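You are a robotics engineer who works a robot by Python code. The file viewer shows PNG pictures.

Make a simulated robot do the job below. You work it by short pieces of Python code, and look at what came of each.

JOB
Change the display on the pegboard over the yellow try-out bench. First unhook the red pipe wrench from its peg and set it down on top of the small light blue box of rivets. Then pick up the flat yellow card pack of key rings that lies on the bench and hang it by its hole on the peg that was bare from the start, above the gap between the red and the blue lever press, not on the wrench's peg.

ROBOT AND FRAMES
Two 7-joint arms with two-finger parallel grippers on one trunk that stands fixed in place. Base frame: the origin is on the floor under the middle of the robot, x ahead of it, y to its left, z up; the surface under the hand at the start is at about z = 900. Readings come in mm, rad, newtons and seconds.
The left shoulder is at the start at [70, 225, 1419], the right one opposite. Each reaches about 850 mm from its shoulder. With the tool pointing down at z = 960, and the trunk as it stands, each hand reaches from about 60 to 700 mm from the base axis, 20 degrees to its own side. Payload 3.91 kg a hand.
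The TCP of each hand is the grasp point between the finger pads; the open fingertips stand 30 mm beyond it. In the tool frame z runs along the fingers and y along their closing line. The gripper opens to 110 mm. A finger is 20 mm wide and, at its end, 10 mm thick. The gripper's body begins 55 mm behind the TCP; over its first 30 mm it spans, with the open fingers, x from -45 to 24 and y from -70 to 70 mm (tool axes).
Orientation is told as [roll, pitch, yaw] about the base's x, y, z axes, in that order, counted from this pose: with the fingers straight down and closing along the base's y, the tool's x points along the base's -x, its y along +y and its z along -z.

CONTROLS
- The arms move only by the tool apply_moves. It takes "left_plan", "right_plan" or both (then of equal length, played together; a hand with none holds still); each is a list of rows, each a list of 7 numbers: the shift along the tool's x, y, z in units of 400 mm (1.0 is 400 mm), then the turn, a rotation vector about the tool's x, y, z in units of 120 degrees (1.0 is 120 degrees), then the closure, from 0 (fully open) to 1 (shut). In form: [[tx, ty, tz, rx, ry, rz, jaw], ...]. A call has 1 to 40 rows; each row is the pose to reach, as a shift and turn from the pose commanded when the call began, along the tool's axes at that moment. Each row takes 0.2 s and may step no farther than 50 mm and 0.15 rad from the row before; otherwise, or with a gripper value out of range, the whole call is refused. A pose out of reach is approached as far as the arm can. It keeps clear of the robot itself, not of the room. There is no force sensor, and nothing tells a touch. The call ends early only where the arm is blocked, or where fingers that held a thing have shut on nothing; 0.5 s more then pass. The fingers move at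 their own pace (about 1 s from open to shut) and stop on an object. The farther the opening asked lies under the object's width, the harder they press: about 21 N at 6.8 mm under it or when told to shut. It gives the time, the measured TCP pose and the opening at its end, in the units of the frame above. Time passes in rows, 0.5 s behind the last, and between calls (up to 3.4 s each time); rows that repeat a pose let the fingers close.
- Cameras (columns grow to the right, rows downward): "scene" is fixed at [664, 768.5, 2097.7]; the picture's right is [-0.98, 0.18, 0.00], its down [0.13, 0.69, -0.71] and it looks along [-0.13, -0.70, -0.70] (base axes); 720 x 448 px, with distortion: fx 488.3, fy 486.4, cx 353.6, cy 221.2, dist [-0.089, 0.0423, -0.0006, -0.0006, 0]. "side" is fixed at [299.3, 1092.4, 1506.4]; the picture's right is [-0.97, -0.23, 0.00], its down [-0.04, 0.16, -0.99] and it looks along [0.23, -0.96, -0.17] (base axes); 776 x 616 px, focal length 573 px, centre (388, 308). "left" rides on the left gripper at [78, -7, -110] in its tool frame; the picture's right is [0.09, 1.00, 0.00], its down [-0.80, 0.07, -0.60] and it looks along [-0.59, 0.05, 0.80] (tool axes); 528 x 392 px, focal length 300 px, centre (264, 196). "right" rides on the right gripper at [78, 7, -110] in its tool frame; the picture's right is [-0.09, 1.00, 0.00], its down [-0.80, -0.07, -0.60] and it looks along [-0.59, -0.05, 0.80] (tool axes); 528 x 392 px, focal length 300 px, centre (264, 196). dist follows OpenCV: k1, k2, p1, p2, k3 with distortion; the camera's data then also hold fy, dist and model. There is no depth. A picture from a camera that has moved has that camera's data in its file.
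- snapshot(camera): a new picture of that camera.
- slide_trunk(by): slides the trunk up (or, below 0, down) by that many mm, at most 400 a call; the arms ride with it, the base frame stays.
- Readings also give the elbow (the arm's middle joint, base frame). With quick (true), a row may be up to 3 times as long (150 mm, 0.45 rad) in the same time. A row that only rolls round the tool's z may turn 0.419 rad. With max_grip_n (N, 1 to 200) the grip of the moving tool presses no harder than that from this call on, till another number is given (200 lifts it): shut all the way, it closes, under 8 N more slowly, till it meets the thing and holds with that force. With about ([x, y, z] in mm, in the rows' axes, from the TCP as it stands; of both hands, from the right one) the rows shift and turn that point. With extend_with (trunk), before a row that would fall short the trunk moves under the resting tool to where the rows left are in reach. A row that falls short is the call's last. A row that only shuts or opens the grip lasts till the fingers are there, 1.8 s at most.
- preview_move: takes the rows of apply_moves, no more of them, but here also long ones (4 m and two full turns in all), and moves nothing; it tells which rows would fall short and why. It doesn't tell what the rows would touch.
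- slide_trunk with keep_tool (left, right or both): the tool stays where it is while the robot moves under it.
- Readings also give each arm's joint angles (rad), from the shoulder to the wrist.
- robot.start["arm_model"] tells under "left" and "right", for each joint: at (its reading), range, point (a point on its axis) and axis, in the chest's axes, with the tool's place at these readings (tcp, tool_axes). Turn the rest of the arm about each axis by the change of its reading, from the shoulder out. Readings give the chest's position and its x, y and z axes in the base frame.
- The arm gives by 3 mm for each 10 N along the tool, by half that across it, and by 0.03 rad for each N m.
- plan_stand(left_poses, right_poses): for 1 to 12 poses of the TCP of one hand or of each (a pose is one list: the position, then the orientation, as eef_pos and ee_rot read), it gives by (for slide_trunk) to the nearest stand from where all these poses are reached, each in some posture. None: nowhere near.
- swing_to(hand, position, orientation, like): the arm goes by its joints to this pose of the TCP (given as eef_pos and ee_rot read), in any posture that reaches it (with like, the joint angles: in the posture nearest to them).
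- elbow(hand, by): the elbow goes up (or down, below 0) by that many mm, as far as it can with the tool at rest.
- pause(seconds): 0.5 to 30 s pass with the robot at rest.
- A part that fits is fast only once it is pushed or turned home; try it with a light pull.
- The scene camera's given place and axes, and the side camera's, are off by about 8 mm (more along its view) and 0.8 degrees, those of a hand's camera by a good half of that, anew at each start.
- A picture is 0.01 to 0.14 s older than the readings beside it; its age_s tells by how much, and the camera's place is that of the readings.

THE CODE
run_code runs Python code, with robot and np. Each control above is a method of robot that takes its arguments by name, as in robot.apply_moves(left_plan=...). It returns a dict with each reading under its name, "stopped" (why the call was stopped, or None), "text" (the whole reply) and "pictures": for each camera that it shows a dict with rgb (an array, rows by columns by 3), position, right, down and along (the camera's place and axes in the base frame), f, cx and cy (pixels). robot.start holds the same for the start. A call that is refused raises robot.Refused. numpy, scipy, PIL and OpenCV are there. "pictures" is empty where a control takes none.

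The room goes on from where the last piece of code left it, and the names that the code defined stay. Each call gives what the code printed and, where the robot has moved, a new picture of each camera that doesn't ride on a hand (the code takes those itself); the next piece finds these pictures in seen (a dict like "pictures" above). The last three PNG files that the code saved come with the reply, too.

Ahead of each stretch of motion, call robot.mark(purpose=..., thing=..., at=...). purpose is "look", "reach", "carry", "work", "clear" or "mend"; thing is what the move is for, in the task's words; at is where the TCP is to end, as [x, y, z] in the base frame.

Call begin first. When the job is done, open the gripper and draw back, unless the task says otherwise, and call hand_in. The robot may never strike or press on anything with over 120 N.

Request:
begin()

```text
The code runs in /workdir/runs/start0.
time_s: 0.0
left_eef_pos: [320.5, 482.1, 1630.2]
left_ee_rot: [-0.001, 0.002, 0.0]
left_gripper_width: 110.1
left_joint angles: [2.819, -0.133, 2.075, 1.253, -0.932, 2.009, 1.222]
left_elbow: [176.4, 200.2, 1699.8]
right_eef_pos: [362.6, -99.4, 1617.5]
right_ee_rot: [0.002, 0.002, -0.001]
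right_gripper_width: 110.1
right_joint angles: [2.967, 0.353, -2.443, 1.433, 1.058, 2.009, -1.445]
right_elbow: [136.4, -318.5, 1699.5]
trunk travel left (down, up): [-914.0, 26.0]
chest position: [4.0, 0.6, 1418.3]
chest axes: [[1.0, 0.0, -0.0029], [0.0, 1.0, -0.0006], [0.0029, 0.0006, 1.0]]
at 0 s; pictures: scene, side
```

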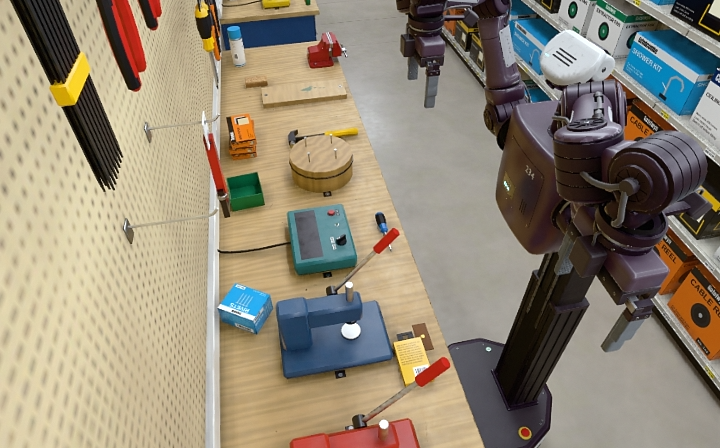

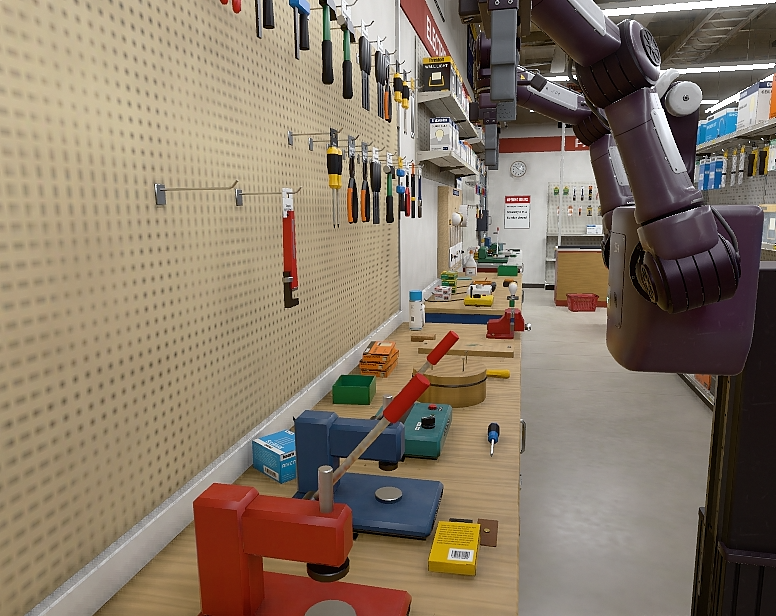

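```python
import json
from PIL import Image
st=robot.start
print({k:v for k,v in st.items() if k not in('pictures','text')})
P={}
for c in ['scene','side','left','right']:
    r=robot.snapshot(camera=c)
    p=r['pictures'][c]; P[c]=p
    print(c,{k:v for k,v in p.items() if k!='rgb'})
for c in ['left','right']:
    Image.fromarray(P[c]['rgb']).resize((1056,784),Image.LANCZOS).save(c+'.png')
```

```text
{'stopped': None, 'time_s': 0.0, 'left_eef_pos': [320.5, 482.1, 1630.2], 'left_ee_rot': [-0.001, 0.002, 0.0], 'left_gripper_width': 110.1, 'left_joint angles': [2.819, -0.133, 2.075, 1.253, -0.932, 2.009, 1.222], 'left_elbow': [176.4, 200.2, 1699.8], 'right_eef_pos': [362.6, -99.4, 1617.5], 'right_ee_rot': [0.002, 0.002, -0.001], 'right_gripper_width': 110.1, 'right_joint angles': [2.967, 0.353, -2.443, 1.433, 1.058, 2.009, -1.445], 'right_elbow': [136.4, -318.5, 1699.5], 'trunk travel left (down, up)': [-914.0, 26.0], 'chest position': [4.0, 0.6, 1418.3], 'chest axes': [[1.0, 0.0, -0.0029], [0.0, 1.0, -0.0006], [0.0029, 0.0006, 1.0]], 'arm_model': {'left': {'at': [2.81923, -0.13334, 2.07467, 1.25245, -0.93148, 2.00818, 1.22103], 'range': [[-1.15192, 2.96706], [-0.40143, 2.56563], [-2.56563, 2.56563], [0.03491, 2.51327], [-1.46608, 1.46608], [-2.00713, 2.00713], [-3.00197, 3.00197]], 'point': [[65.9, 154.1, 0.5], [65.9, 224.1, 0.5], [93.9, 212.1, 85.2], [169.1, 201.4, 282.0], [333.7, 416.5, 373.1], [310.2, 480.3, 404.8], [310.5, 480.3, 349.8]], 'axis': [[0.0, -1.0, -0.0006], [-0.9494, -0.0002, 0.3141], [-0.3113, 0.1335, -0.9409], [-0.8113, 0.4783, 0.3363], [-0.1407, 0.3985, -0.9063], [-0.9395, -0.3427, -0.0048], [-0.0049, -0.0007, 1.0]], 'slides': [False, False, False, False, False, False, False], 'tcp': [311.2, 480.4, 214.8], 'tool_axes': [[-1.0, 0.0001, -0.0049], [0.0001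, 1.0, 0.0007], [0.0049, 0.0007, -1.0]]}, 'right': {'at': [2.96776, 0.35186, -2.44398, 1.43257, 1.05749, 2.0094, -1.44496], 'range': [[-1.15192, 2.96706], [-0.40143, 2.56563], [-2.56563, 2.56563], [0.03491, 2.51327], [-1.46608, 1.46608], [-2.00713, 2.00713], [-3.00197, 3.00197]], 'point': [[65.9, -155.9, 0.3], [65.9, -225.9, 0.2], [80.2, -257.0, 83.5], [129.6, -317.4, 279.5], [360.7, -169.2, 358.8], [352.0, -102.0, 390.9], [352.2, -101.8, 335.9]], 'axis': [[0.0, -1.0, -0.0006], [0.9854, 0.0001, -0.1701], [0.1597, -0.3452, 0.9248], [-0.5882, 0.7192, 0.37], [0.0489, -0.425, 0.9039], [-0.9921, -0.1257, -0.0055], [0.005, 0.0041, -1.0]], 'slides': [False, False, False, False, False, False, False], 'tcp': [352.9, -101.2, 200.9], 'tool_axes': [[-1.0, -0.0002, -0.005], [-0.0002, 1.0, 0.0041], [0.005, 0.0041, -1.0]]}}}
scene {'position': array([ 664. ,  768.5, 2097.7]), 'right': array([-0.9831,  0.1831,  0.    ]), 'down': array([ 0.1286,  0.6908, -0.7115]), 'along': array([-0.1303, -0.6995, -0.7026]), 'f': 488.3, 'cx': 353.6, 'cy': 221.2, 'fy': 486.4, 'dist': array([-0.089 ,  0.0423, -0.0006, -0.0006,  0.    ]), 'model': 'radial', 'age_s': 0.107}
side {'position': array([ 299.3, 1092.4, 1506.4]), 'right': array([-0.9725, -0.2328,  0.    ]), 'down': array([-0.0393,  0.1644, -0.9856]), 'along': array([ 0.2295, -0.9585, -0.169 ]), 'f': 573.4, 'cx': 388.0, 'cy': 308.0, 'age_s': 0.118}
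left {'position': array([ 243.3,  476.6, 1739.9]), 'right': array([-8.730e-02,  9.962e-01,  2.000e-04]), 'down': array([0.8025, 0.0702, 0.5926]), 'along': array([ 0.5903,  0.0519, -0.8055]), 'f': 300.2, 'cx': 264.0, 'cy': 196.0, 'age_s': 0.109}
right {'position': array([ 284.4,  -92.8, 1727.6]), 'right': array([0.0876, 0.9961, 0.004 ]), 'down': array([ 0.801 , -0.0728,  0.5942]), 'along': array([ 0.5922, -0.0489, -0.8043]), 'f': 300.2, 'cx': 264.0, 'cy': 196.0, 'age_s': 0.111}
at 0 s; pictures: left.png, right.png
```

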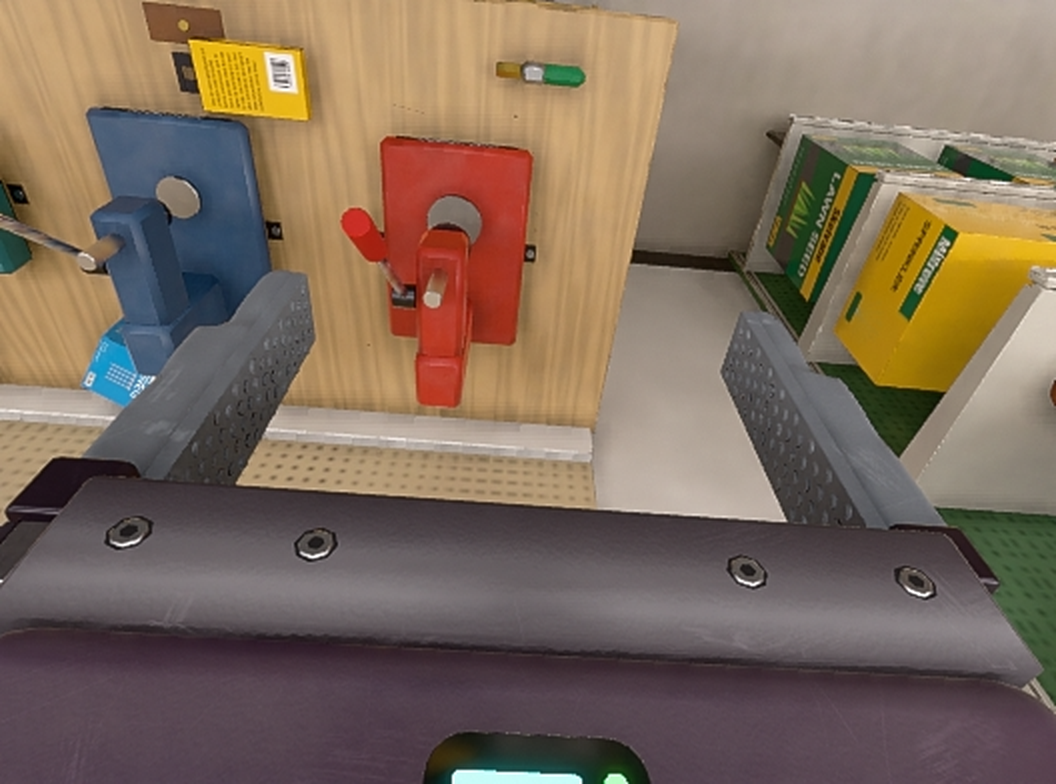

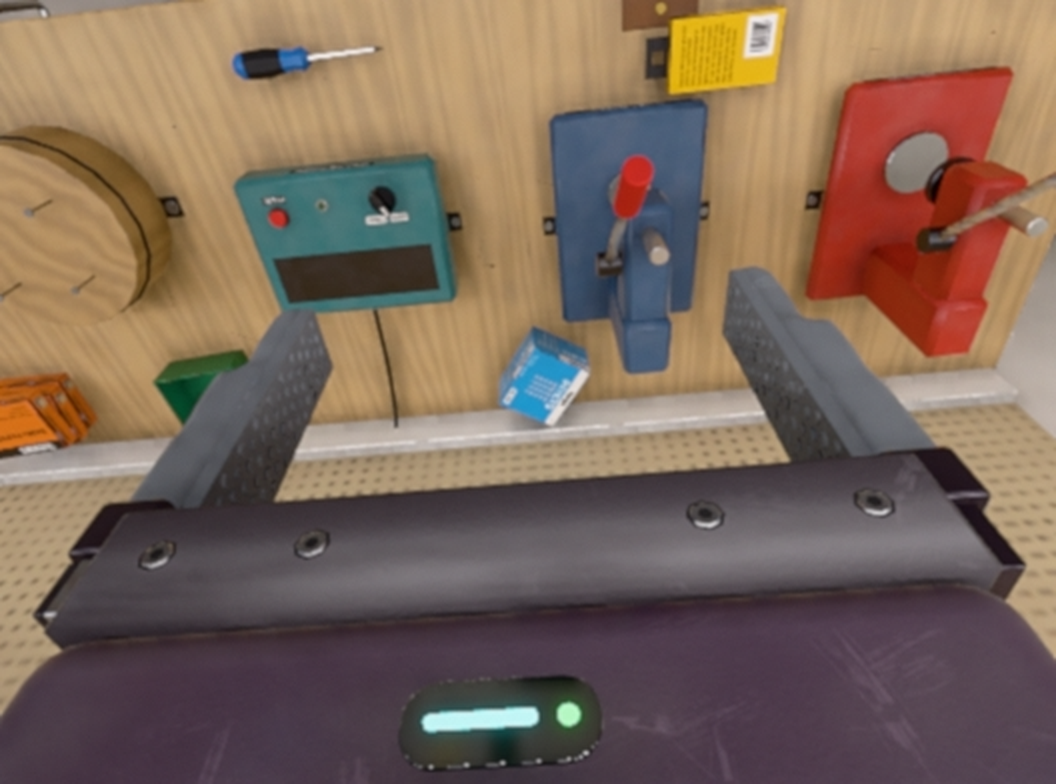

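```python
import cv2
from PIL import ImageDraw
from scipy.spatial.transform import Rotation as Rot
def ray(p,u,v):
    if 'dist' in p and p.get('dist') is not None:
        K=np.array([[p['f'],0,p['cx']],[0,p.get('fy',p['f']),p['cy']],[0,0,1.]])
        x,y=cv2.undistortPoints(np.array([[[u,v]]],float),K,np.array(p['dist'],float))[0,0]
    else:
        x=(u-p['cx'])/p['f']; y=(v-p['cy'])/p['f']
    d=x*np.array(p['right'])+y*np.array(p['down'])+np.array(p['along'])
    return np.array(p['position'],float),d/np.linalg.norm(d)
def proj(p,X):
    d=np.array(X,float)-p['position']
    c=np.array([d@p['right'],d@p['down'],d@p['along']])
    if 'dist' in p and p.get('dist') is not None:
        K=np.array([[p['f'],0,p['cx']],[0,p.get('fy',p['f']),p['cy']],[0,0,1.]])
        return cv2.projectPoints(c[None,None],np.zeros(3),np.zeros(3),K,np.array(p['dist'],float))[0][0,0]
    return np.array([p['cx']+p['f']*c[0]/c[2],p['cy']+p['f']*c[1]/c[2]])
def tri(*obs):
    A=np.zeros((3,3));b=np.zeros(3);R=[]
    for p,u,v in obs:
        o,d=ray(p,u,v);M=np.eye(3)-np.outer(d,d);A+=M;b+=M@o;R.append((o,M))
    X=np.linalg.solve(A,b)
    return X.round(1),[round(float(np.linalg.norm(M@(X-o))),1) for o,M in R]
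def onplane(p,u,v,ax,val):
    o,d=ray(p,u,v); return (o+d*(val-o[ax])/d[ax]).round(1)
def crop(p,box,s,name,grid=10,marks=[]):
    x0,y0,x1,y1=box
    im=Image.fromarray(p['rgb']).crop(box).resize(((x1-x0)*s,(y1-y0)*s),Image.BICUBIC)
    d=ImageDraw.Draw(im)
    if grid:
        for x in range((x0//grid+1)*grid,x1,grid):
            d.line([((x-x0+.5)*s,0),((x-x0+.5)*s,8)],fill=(255,0,255)); d.text(((x-x0+.5)*s-8,9),str(x),fill=(255,0,255))
        for y in range((y0//grid+1)*grid,y1,grid):
            d.line([(0,(y-y0+.5)*s),(8,(y-y0+.5)*s)],fill=(255,0,255)); d.text((10,(y-y0+.5)*s-5),str(y),fill=(255,0,255))
        for x in range((x0//grid+1)*grid,x1,grid):
            for y in range((y0//grid+1)*grid,y1,grid):
                d.point([((x-x0+.5)*s,(y-y0+.5)*s)],fill=(255,0,255))
    for m in marks:
        u,v=m; cx,cy=(u-x0+.5)*s,(v-y0+.5)*s
        d.ellipse([cx-3,cy-3,cx+3,cy+3],outline=(0,255,0))
    im.save(name)
crop(P['scene'],(110,100,250,250),7,'a.png')
crop(P['side'],(140,165,320,320),6,'b.png')
crop(P['scene'],(200,260,460,400),5,'c.png',20)
```

```text
at 0 s; pictures: a.png, b.png, c.png
```

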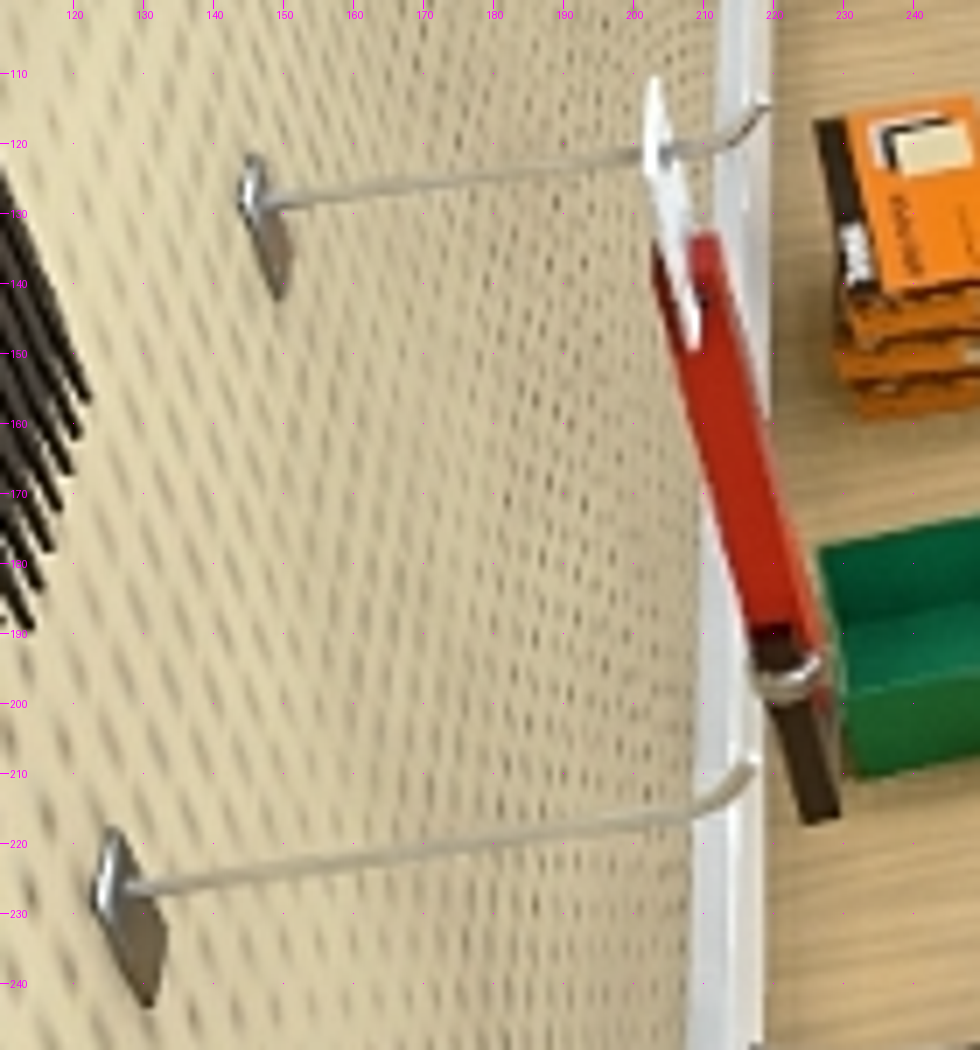

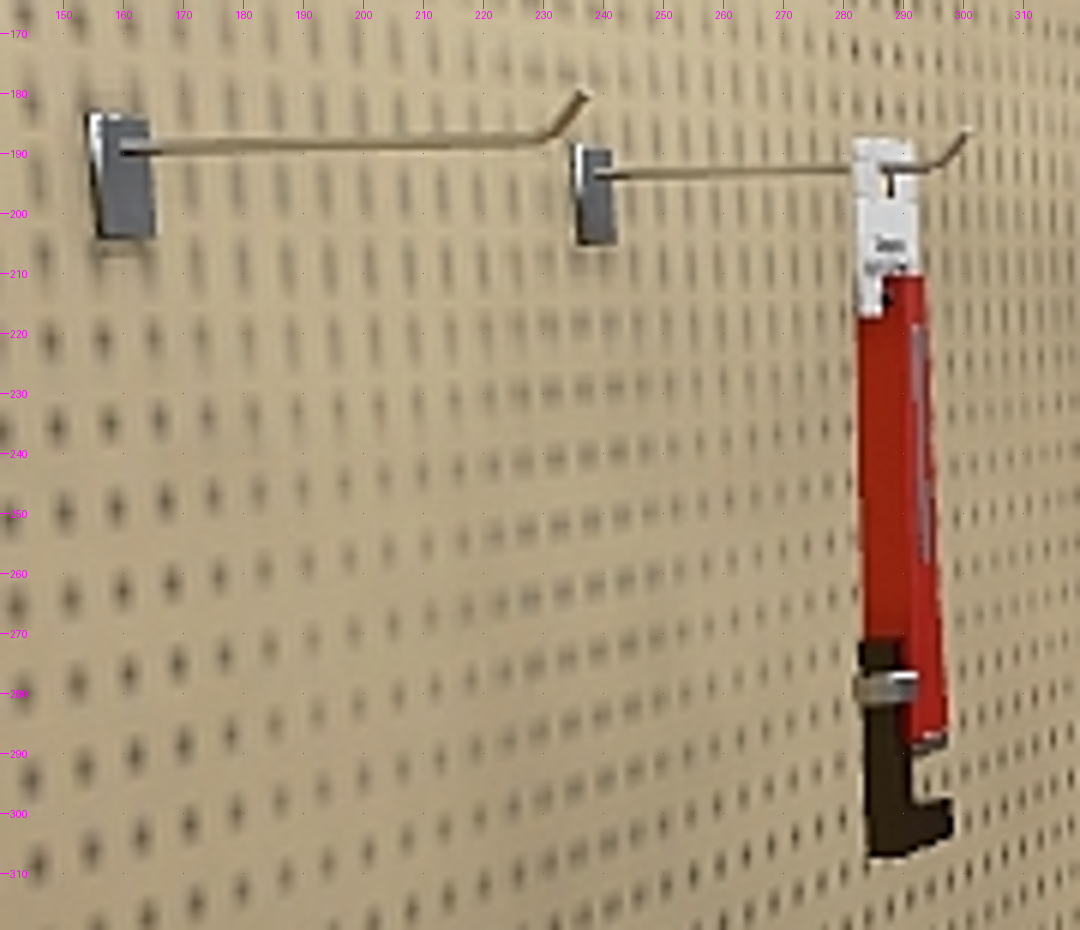

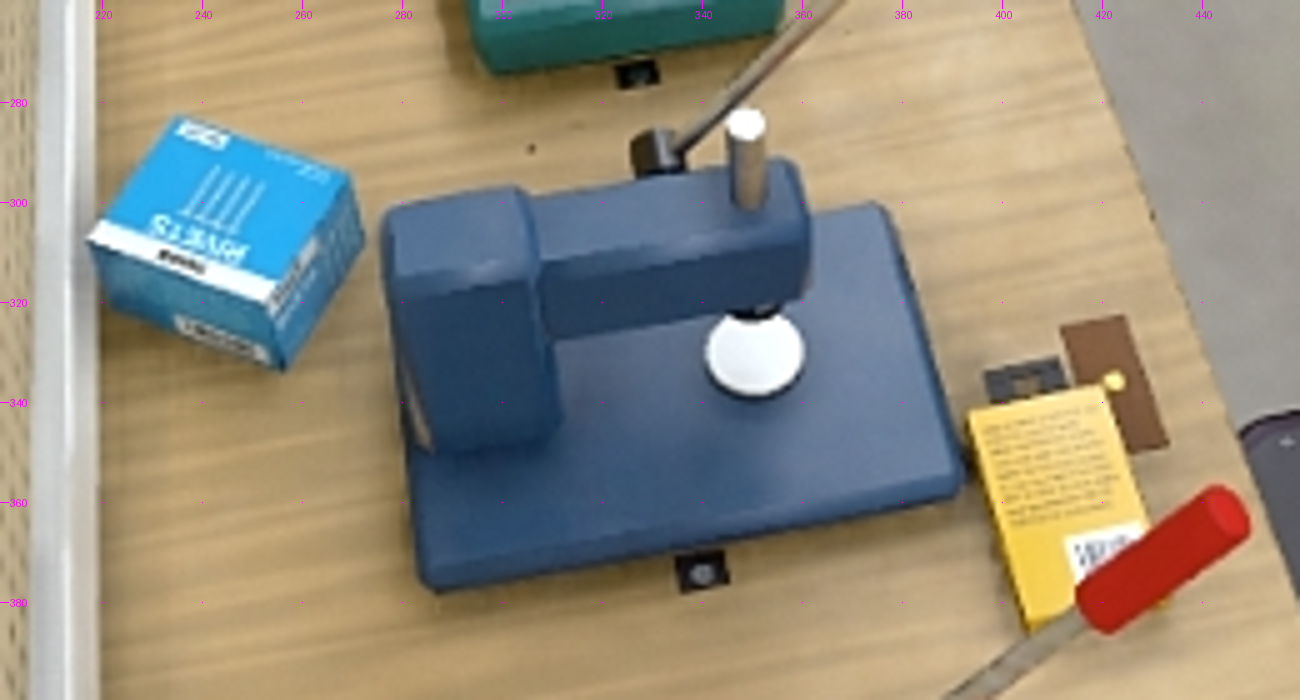

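```python
crop(P['side'],(240,410,510,590),5,'a.png',20)
crop(P['left'],(60,0,180,80),10,'b.png')
crop(P['right'],(230,0,410,230),5,'c.png',20)
```

```text
at 0 s; pictures: a.png, b.png, c.png
```

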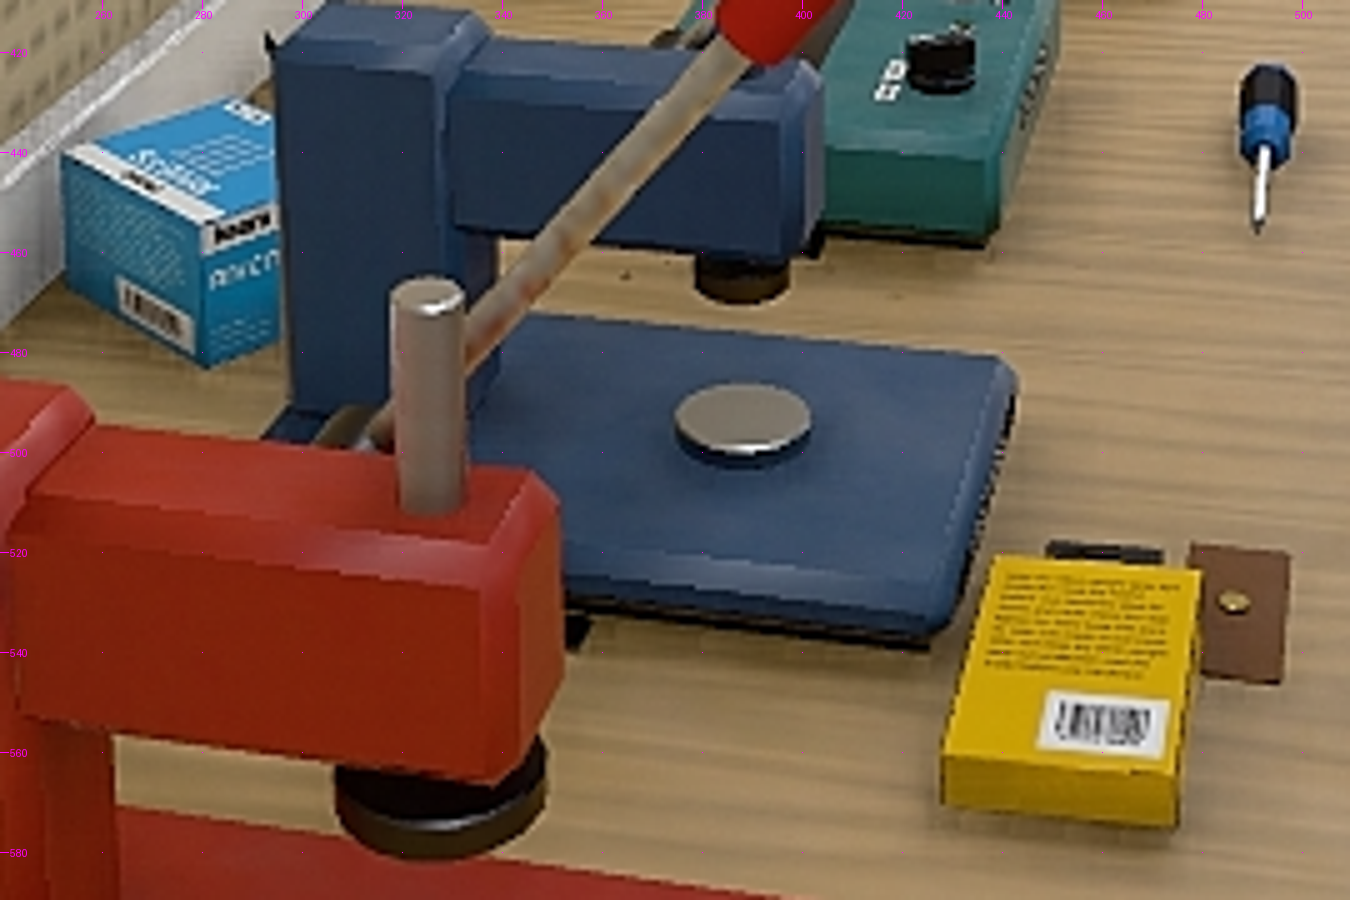

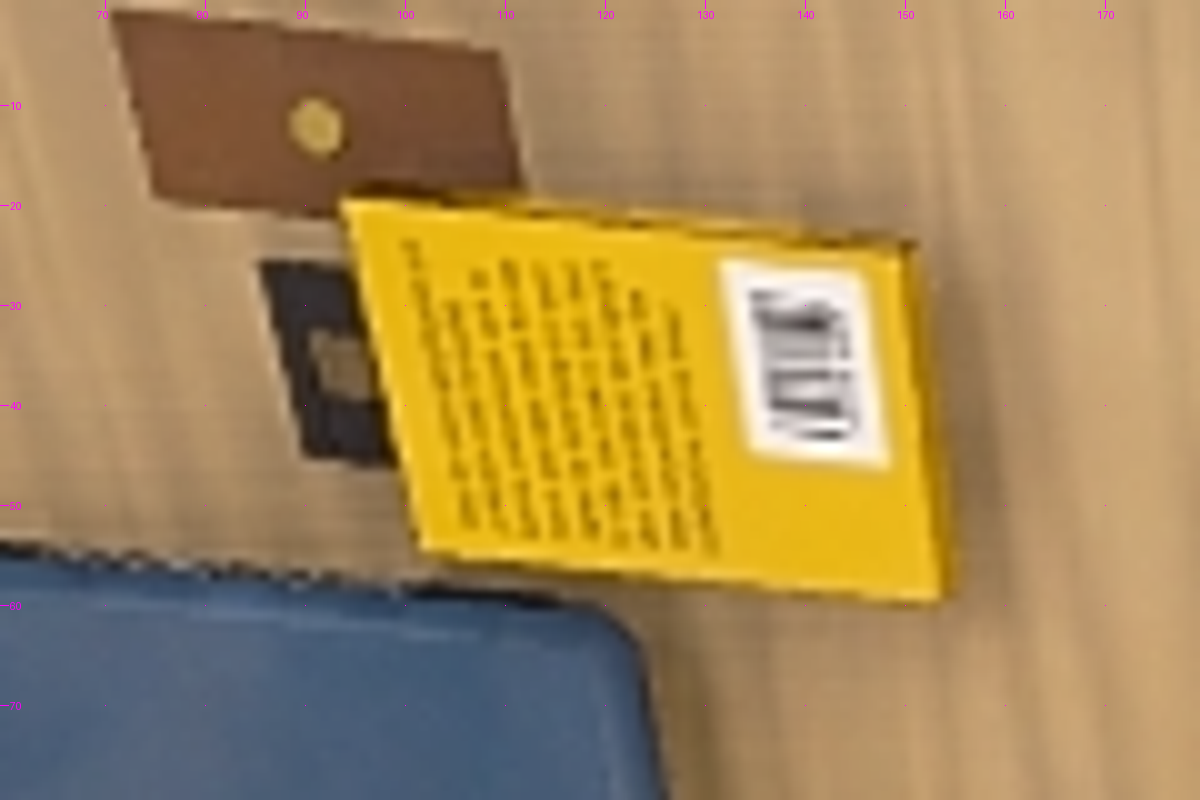

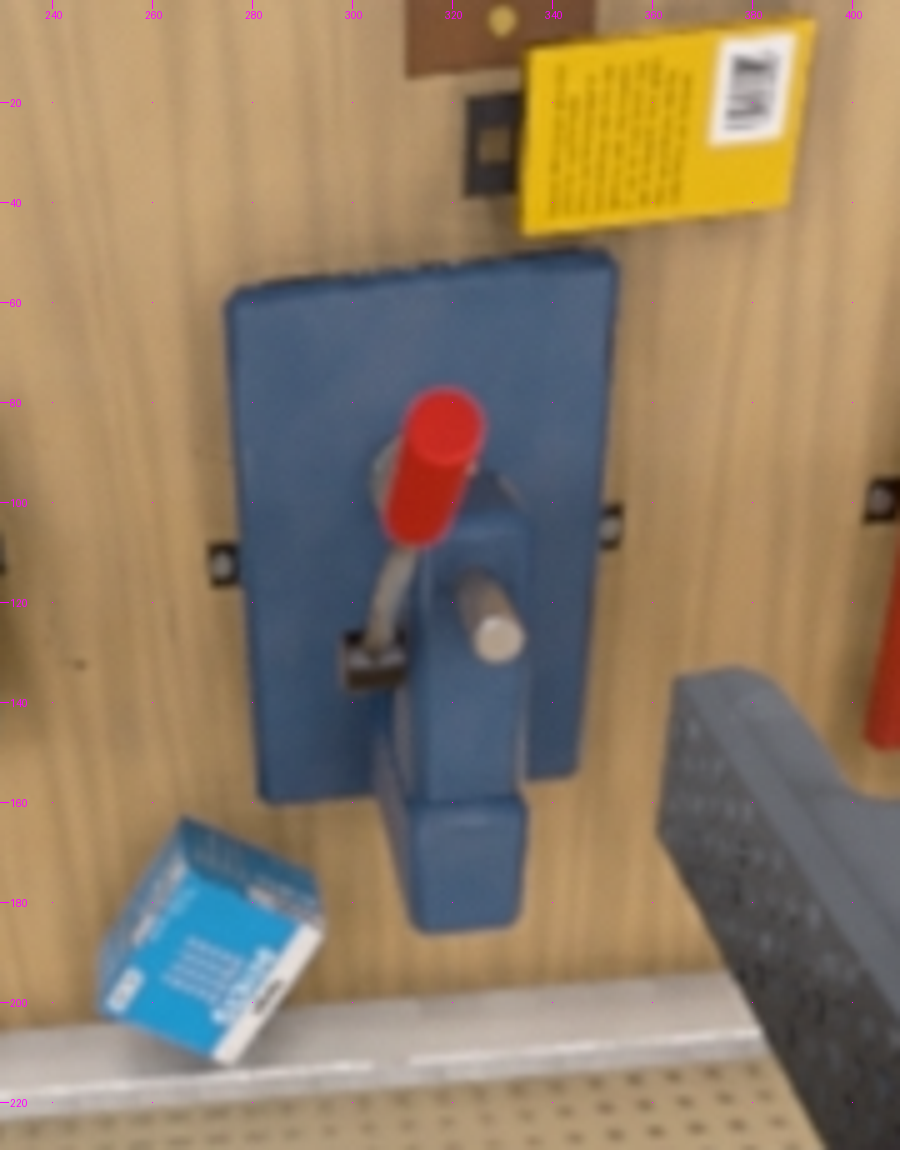

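```python
S,D,L,R=P['scene'],P['side'],P['left'],P['right']
cams={'S':S,'D':D,'L0':L,'R0':R}
pts={
'pA':{'S':(393.2,341.6),'D':(438.2,520.6),'L0':(101.4,54.3),'R0':(334,46.4)},
'pB':{'S':(419.3,336.5),'D':(479.6,523.4),'L0':(93.5,19.4),'R0':(335.1,9.3)},
'pC':{'D':(474.5,563.7),'L0':(149.5,24.6),'R0':(392.4,3.4)},
'pD':{'D':(428.3,560.3),'L0':(153.3,59.6),'R0':(387.3,40.6)},
'E1':{'S':(235,282.6),'R0':(249.3,202.4),'D':(286.5,428.5)},
'E2':{'S':(217.2,307),'D':(252,439.6),'R0':(274.8,212.6)},
'E3':{'S':(252.8,320.5),'D':(279.6,453.8),'R0':(294.3,185)},
'E4':{'S':(269.3,294.5),'R0':(267.8,173.5)},
'E3b':{'S':(255.8,333.6),'D':(280.6,483)},
'E4b':{'S':(272.6,307.5),'R0':(266,163)},
'riv':{'S':(422.2,335.7),'D':(486.3,529.7),'L0':(91.2,12.2),'R0':(330,3.6)},
'bram':{'S':(348.6,284.3),'R0':(329,127),'L0':(44.3,130.7)},
'banv':{'S':(350.4,330),'D':(388,492.8),'L0':(88.5,98.3)},
'rram':{'S':(383.5,424),'D':(325,468.6),'L0':(215.7,149.3),'R0':(517.5,113)},
'tip0':{'S':(216.9,208.5),'D':(236.8,180)},
'bend0':{'S':(209.3,215.8),'D':(230.3,187.6)},
'root0':{'S':(127.2,226.4),'D':(159.8,189.3)},
'tip1':{'S':(218.8,114.2),'D':(300.8,186.2)},
'bend1':{'S':(212.8,120.3),'D':(295.6,192.2)},
'root1':{'S':(147,128.7),'D':(238.8,193.6)},
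'hole1':{'S':(204,121.2),'D':(286.7,192.2)},
'wbot':{'S':(227,217),'D':(286.8,307.3)},
'wnut':{'S':(222,197),'D':(286.5,279)},
}
for k,o in pts.items():
    print(k,*tri(*[(cams[c],*uv) for c,uv in o.items()]))
```

```text
pA [437.4  76.8 914.7] [13.7, 5.5, 4.6, 8.6]
pB [360.   75.3 916.7] [11.6, 4.5, 5.8, 8.3]
pC [363.3 203.4 913.4] [4.3, 6.9, 4.5]
pD [442.  203.5 909.5] [2.8, 4.6, 2.9]
E1 [ 858.1 -180.   964.4] [14.9, 10.9, 7.6]
E2 [ 911.4 -101.6  961. ] [15.5, 9.3, 10.5]
E3 [810.6 -35.5 962.3] [13.2, 9.7, 7.7]
E4 [ 754.2 -115.4  965.3] [9.2, 9.2]
E3b [803.8 -15.  908.4] [6.9, 6.9]
E4b [ 754.5 -119.1  898. ] [11.7, 11.7]
riv [347.8  65.8 900.7] [12.2, 4.0, 5.6, 8.8]
bram [ 547.6   27.6 1138.4] [8.9, 7.0, 5.5]
banv [544.3  40.3 945.3] [7.1, 7.4, 3.6]
rram [ 548.   396.9 1157.3] [12.4, 6.1, 6.3, 7.5]
tip0 [ 782.1  167.6 1558.8] [6.6, 6.6]
bend0 [ 796.1  167.6 1545.7] [5.6, 5.6]
root0 [ 930.7  168.6 1544. ] [8.3, 8.3]
tip1 [ 782.1 -120.  1559.4] [5.4, 5.4]
bend1 [ 796.1 -121.5 1546.2] [4.5, 4.5]
root1 [ 930.8 -118.9 1544.2] [6.3, 6.3]
hole1 [ 815.  -119.5 1546.8] [6.0, 6.0]
wbot [ 813.7  -99.1 1291. ] [6.3, 6.3]
wnut [ 813.1  -99.4 1355.1] [5.8, 5.8]
at 0 s; pictures: none, as the robot has not moved
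```

```python
def Rtool(rpy):
    return Rot.from_euler('xyz',rpy).as_matrix()@np.diag([-1.,1,-1])
def tips(r,h):
    p=np.array(r[h+'_eef_pos']);Rm=Rtool(r[h+'_ee_rot']);w=r[h+'_gripper_width']/2
    return [p+Rm@np.array([x,s*(w+t),30]) for s in(-1,1) for x in(-10,10) for t in (0,10)]
mk=tips(st,'left')+tips(st,'right')
crop(S,(540,220,670,365),7,'a.png',marks=[proj(S,m) for m in mk])
crop(S,(390,20,470,120),9,'b.png',marks=[proj(S,m) for m in mk])
crop(D,(450,0,560,180),6,'c.png',marks=[proj(D,m) for m in mk])
for m in mk: print(m.round(1),proj(S,m).round(1),proj(D,m).round(1))
```

```text
[ 330.4  427.  1600.2] [555.4 278.1] [501.6 122.9]
[ 330.4  417.  1600.2] [551.9 272.3] [502.  124.2]
[ 310.4  427.  1600.3] [569.  275.8] [520.3 122.2]
[ 310.4  417.  1600.3] [565.5 270.1] [520.4 123.5]
[ 330.4  537.1 1600.1] [598.2 350.2] [496.4 105.5]
[ 330.4  547.1 1600.1] [602.6 357.7] [495.8 103.6]
[ 310.4  537.1 1600.2] [613.3 347.2] [518.9 104.5]
[ 310.4  547.1 1600.2] [617.9 354.5] [518.7 102.6]
[ 372.5 -154.4 1587.4] [408.2  76.8] [492.8 170.3]
[ 372.5 -164.4 1587.4] [407.   74.6] [493.1 170.7]
[ 352.5 -154.4 1587.4] [417.2  76. ] [502.6 170.2]
[ 352.5 -164.4 1587.4] [415.9  73.9] [502.8 170.5]
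[ 372.6  -44.3 1587.6] [422.8 103. ] [489.5 166.4]
[ 372.6  -34.3 1587.6] [424.2 105.6] [489.1 166. ]
[ 352.6  -44.3 1587.6] [432.4 102.1] [500.1 166.2]
[ 352.6  -34.3 1587.7] [433.9 104.7] [499.9 165.8]
at 0 s; pictures: a.png, b.png, c.png
```

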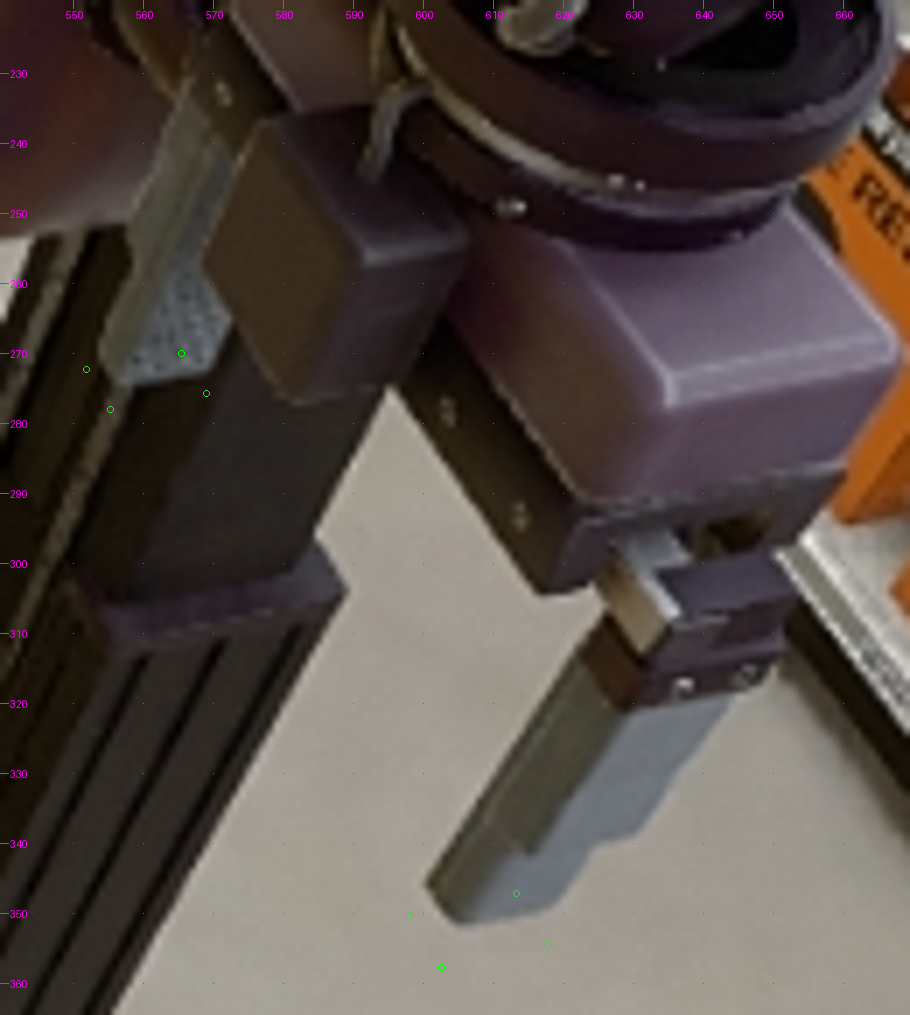

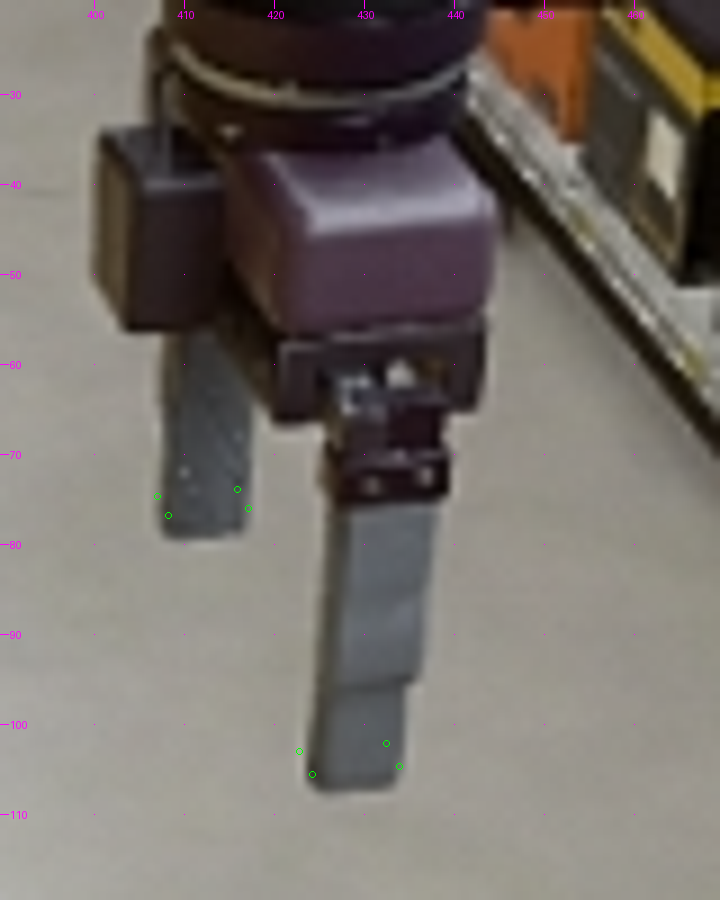

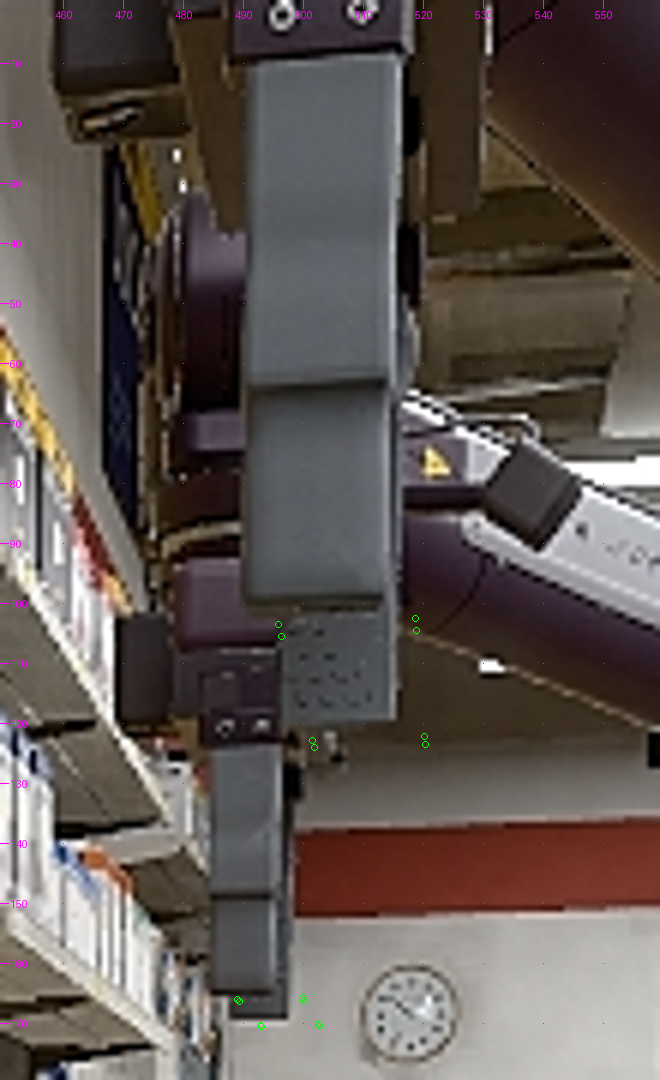

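```python
from scipy.optimize import least_squares
def camkind(n): return n[0]
def corr(p,c):
    M=np.array([p['right'],p['down'],p['along']]).T
    u,_,vt=np.linalg.svd(M);M=u@vt
    M2=M@Rot.from_rotvec(c[3:6]).as_matrix()
    q=dict(p);q['position']=np.array(p['position'])+M@c[:3];q['right'],q['down'],q['along']=M2.T
    return q
known=[('S',(320.4,427,1600.2),(563,273.8)),('S',(320.4,547.1,1600.15),(611.5,351.3)),('S',(362.5,-154.4,1587.4),(412.3,79.1)),('S',(362.6,-34.3,1587.6),(428.8,107.4)),
('D',(320.4,547.1,1600.15),(502,99.3)),('D',(310.4,427,1600.3),(515.3,118.7)),('D',(362.6,-34.3,1587.6),(490.3,164.5)),('D',(352.5,-154.4,1587.4),(497.2,169))]
KINDS='SDLR'
extra=[]
def BA(verbose=True):
    names=list(pts)
    X0=np.concatenate([tri(*[(cams[c],*uv) for c,uv in pts[k].items()])[0] for k in names])
    sig={'S':[6,6,10]+[.010]*3,'D':[6,6,10]+[.010]*3,'L':[3,3,5]+[.006]*3,'R':[3,3,5]+[.006]*3}
    def res(x):
        C={k:x[6*i:6*i+6] for i,k in enumerate(KINDS)}
        cc={n:corr(p,C[n[0]]) for n,p in cams.items()}
        r=[C[k]/np.array(sig[k]) for k in KINDS]
        XX={k:x[24+3*i:27+3*i] for i,k in enumerate(names)}
        for k in names:
            for c,uv in pts[k].items(): r.append((proj(cc[c],XX[k])-uv)/0.6)
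        for c,X,uv in known: r.append((proj(cc[c],X)-uv)/1.0)
        for f in extra: r.append(np.atleast_1d(f(XX)))
        return np.concatenate(r)
    s=least_squares(res,np.concatenate([np.zeros(24),X0]),loss='soft_l1',x_scale='jac')
    x=s.x
    global CC,XX,cc
    CC={k:x[6*i:6*i+6] for i,k in enumerate(KINDS)}
    cc={n:corr(p,CC[n[0]]) for n,p in cams.items()}
    XX={k:x[24+3*i:27+3*i] for i,k in enumerate(names)}
    cov=np.linalg.inv(s.jac.T@s.jac);sd=np.sqrt(np.diag(cov))
    if verbose:
        for k in KINDS: print(k,CC[k][:3].round(1),np.degrees(CC[k][3:]).round(2))
        for i,k in enumerate(names):
            if verbose is True or k in verbose: print(k,XX[k].round(1),sd[24+3*i:27+3*i].round(1),{c:float(np.linalg.norm(proj(cc[c],XX[k])-uv).round(1)) for c,uv in pts[k].items()})
        print([ (c,(proj(cc[c],X)-uv).round(1).tolist()) for c,X,uv in known])
BA()
```

```text
S [ -1.8   1.5 -11.1] [ 0.3  -0.22  0.9 ]
D [1.1 0.7 7.6] [0.05 0.39 0.46]
L [-0.3 -2.  -3. ] [ 0.07 -0.05 -0.31]
R [ 1.4  1.1 -6.1] [0.26 0.34 0.58]
pA [437.2  79.3 920. ] [3.6 3.2 4. ] {'S': 0.5, 'D': 0.4, 'L0': 0.3, 'R0': 0.3}
pB [359.8  78.6 922.6] [3.5 3.1 4. ] {'S': 0.4, 'D': 0.2, 'L0': 0.1, 'R0': 0.4}
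pC [359.1 208.5 924.3] [3.5 2.9 4. ] {'D': 0.2, 'L0': 0.7, 'R0': 0.3}
pD [436.7 208.9 920.4] [3.6 2.9 4. ] {'D': 0.2, 'L0': 0.4, 'R0': 0.2}
E1 [ 856.2 -180.4  970.2] [4.3 4.7 4.8] {'S': 0.1, 'R0': 0.7, 'D': 0.4}
E2 [ 910.1 -102.1  967.9] [4.5 4.4 4.8] {'S': 0.3, 'D': 0.1, 'R0': 0.3}
E3 [810.1 -34.8 969.7] [4.1 3.9 4.5] {'S': 0.2, 'D': 0.3, 'R0': 0.9}
E4 [ 757.4 -113.2  971.9] [4.3 4.3 5.5] {'S': 0.5, 'R0': 0.5}
E3b [812.8 -38.2 898.7] [4.5 5.  5.1] {'S': 0.2, 'D': 0.2}
E4b [ 757.9 -116.6  904.7] [4.4 4.5 5.8] {'S': 0.1, 'R0': 0.1}
riv [347.7  69.  906.2] [3.6 3.2 4.1] {'S': 0.1, 'D': 0.1, 'L0': 0.1, 'R0': 0.2}
bram [ 548.5   29.7 1143.1] [3.  2.8 3.4] {'S': 0.6, 'R0': 0.2, 'L0': 0.5}
banv [547.4  28.6 938.4] [3.6 3.8 4.2] {'S': 0.2, 'D': 0.2, 'L0': 0.2}
rram [ 547.8  398.6 1162.1] [2.7 2.1 2.8] {'S': 0.3, 'D': 0.1, 'L0': 0.6, 'R0': 0.3}
tip0 [ 785.1  150.2 1557.9] [2.3 2.7 2.6] {'S': 0.1, 'D': 0.1}
bend0 [ 799.7  150.2 1544.9] [2.5 3.  2.7] {'S': 0.6, 'D': 0.7}
root0 [ 937.5  148.7 1544.5] [3.  3.1 3.3] {'S': 0.4, 'D': 0.5}
tip1 [ 784.2 -148.1 1558.7] [2.3 4.4 2.8] {'S': 0.1, 'D': 0.1}
bend1 [ 798.8 -149.7 1545.4] [2.4 4.6 2.9] {'S': 0.3, 'D': 0.3}
root1 [ 937.4 -150.  1544.5] [3.  4.7 3.5] {'S': 0.1, 'D': 0.1}
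hole1 [ 818.1 -148.1 1546.1] [2.5 4.6 2.9] {'S': 0.3, 'D': 0.3}
wbot [ 818.6 -124.4 1286.7] [3.  4.5 3.5] {'S': 0.0, 'D': 0.0}
wnut [ 817.5 -125.1 1351.7] [2.8 4.5 3.3] {'S': 0.2, 'D': 0.1}
[('S', [0.1, 0.4]), ('S', [-0.0, -0.2]), ('S', [0.1, -0.1]), ('S', [0.3, -0.2]), ('D', [0.1, -0.2]), ('D', [-0.0, 0.3]), ('D', [-0.8, -0.1]), ('D', [0.4, -0.2])]
at 0 s; pictures: none, as the robot has not moved
```

```python
def T(**o): return tri(*[(cc[c],*uv) for c,uv in o.items()])
print('T1',T(S=(396,333.5),D=(448.5,517.7),L0=(89.8,45.3),R0=(322.5,38.8)))
print('T2',T(S=(411.3,331),D=(472,519.3),L0=(85.3,25.4),R0=(322.8,18.6)))
print('hole',T(S=(404.8,336.5),L0=(93.8,35.7),R0=(328.6,28.5)))
print('blue lever end',T(S=(394,233),D=(453,336),R0=(318.5,84.5)))
print('red lever end',T(S=(443.5,362.5),D=(422,381),L0=(177.5,110)))
print('blue pivot',T(S=(331,289),R0=(304,132)))
print('blue base -x-y',T(S=(375.5,300.5),D=(440,481),R0=(275.5,60)))
print('blue base -x+y',T(S=(390,353),D=(428,527),R0=(352,54),L0=(122,63)))
print('blue col top +x-y',T(S=(278,302),R0=(313,185.5),D=(305,411)))
print('blue col top -x-y',T(S=(303,297),R0=(313,161),D=(333,412)))
print('teal top +x+y',T(S=(296,265),R0=(224,150)))
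print('teal top +x-y',T(S=(288,212),R0=(143,155)))
print('teal top -x+y',T(S=(355,257),R0=(215,85),D=(438,441)))
print('teal knob',T(S=(341,239),R0=(190,102),D=(427.5,418)))
for uv in [(218.5,340),(213,340),(207,340)]: print(onplane(cc['S'],*uv,2,902),onplane(cc['S'],*uv,0,925),onplane(cc['S'],*uv,0,942))
for uv in [(310,200),(310,211.5),(310,217)]: print(onplane(cc['R0'],*uv,2,902),onplane(cc['R0'],*uv,0,925),onplane(cc['R0'],*uv,0,942))
print('wrench')
for n,uv in dict(tl=(282.3,217),tr=(293.2,210.3),tm=(289.7,210.5),bl=(283.3,271),bm=(291.5,286),br=(297.3,286),tabL=(281.6,188),tabR=(291.7,188),hb=(284,307),hm=(290,307),hr=(298.3,304)).items():
    print(n,[onplane(cc['D'],*uv,1,y) for y in(-125,-137,-160)])
```

```text
T1 (array([420.2,  51.5, 912.9]), [1.1, 1.5, 0.6, 1.3])
T2 (array([375.9,  51.9, 914.3]), [0.1, 0.1, 0.1, 0.1])
hole (array([397.9,  66.1, 913.3]), [1.0, 1.1, 0.5])
blue lever end (array([ 424.9,  -13.3, 1260. ]), [1.2, 0.6, 0.9])
red lever end (array([ 423.9,  353.3, 1278. ]), [0.7, 0.5, 0.7])
blue pivot (array([ 586.6,  -16.1, 1077.1]), [1.8, 1.8])
blue base -x-y (array([454.1, -65.7, 927. ]), [1.2, 1.0, 0.8])
blue base -x+y (array([453.7, 123.5, 929.6]), [5.7, 3.1, 3.6, 7.2])
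blue col top +x-y (array([ 730. ,    5.4, 1089.9]), [1.8, 1.2, 0.9])
blue col top -x-y (array([ 664. ,    4.8, 1090.4]), [0.5, 5.7, 5.7])
teal top +x+y (array([ 672.2, -230.3,  953.3]), [3.1, 3.1])
teal top +x-y (array([ 669.5, -470.3,  953.9]), [2.3, 2.3])
teal top -x+y (array([ 485.8, -222.9,  953.8]), [1.4, 5.9, 4.6])
teal knob (array([ 518. , -286.5,  982.6]), [3.8, 2.4, 1.9])
[919.6 -34.4 902. ] [925.  -51.6 876.5] [ 942.  -106.3  795.4]
[935.3 -37.4 902. ] [925.   -6.  948.3] [942.  -57.7 872. ]
[952.4 -40.6 902. ] [ 925.    38.1 1017.7] [942.  -10.7 946. ]
[922.   22.2 902. ] [925.   22.8 898.1] [942.   25.8 876.1]
[973.7  22.1 902. ] [925.   14.2 960.5] [942.   16.9 940.1]
[999.6  22.1 902. ] [925.   10.3 988.3] [942.   13.  968.6]
wrench
tl [array([ 821.7, -125. , 1491. ]), array([ 826.8, -137. , 1490.8]), array([ 836.8, -160. , 1490.6])]
tr [array([ 795.2, -125. , 1505.5]), array([ 800.1, -137. , 1505.6]), array([ 809.5, -160. , 1505.6])]
tm [array([ 803.5, -125. , 1505.2]), array([ 808.5, -137. , 1505.2]), array([ 818. , -160. , 1505.2])]
bl [array([ 824.1, -125. , 1369.9]), array([ 829.3, -137. , 1368.6]), array([ 839.3, -160. , 1366. ])]
bm [array([ 805.6, -125. , 1336. ]), array([ 810.6, -137. , 1334.4]), array([ 820.2, -160. , 1331.2])]
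br [array([ 791.5, -125. , 1336.4]), array([ 796.4, -137. , 1334.7]), array([ 805.7, -160. , 1331.5])]
tabL [array([ 820.8, -125. , 1554.4]), array([ 825.9, -137. , 1554.9]), array([ 835.8, -160. , 1555.8])]
tabR [array([ 796.9, -125. , 1554. ]), array([ 801.8, -137. , 1554.5]), array([ 811.3, -160. , 1555.5])]
hb [array([ 825.8, -125. , 1287. ]), array([ 831. , -137. , 1284.9]), array([ 841. , -160. , 1280.7])]
hm [array([ 811. , -125. , 1287.5]), array([ 816.1, -137. , 1285.3]), array([ 825.8, -160. , 1281.2])]
hr [array([ 790.6, -125. , 1295.1]), array([ 795.4, -137. , 1293. ]), array([ 804.7, -160. , 1289. ])]
at 0 s; pictures: none, as the robot has not moved
```

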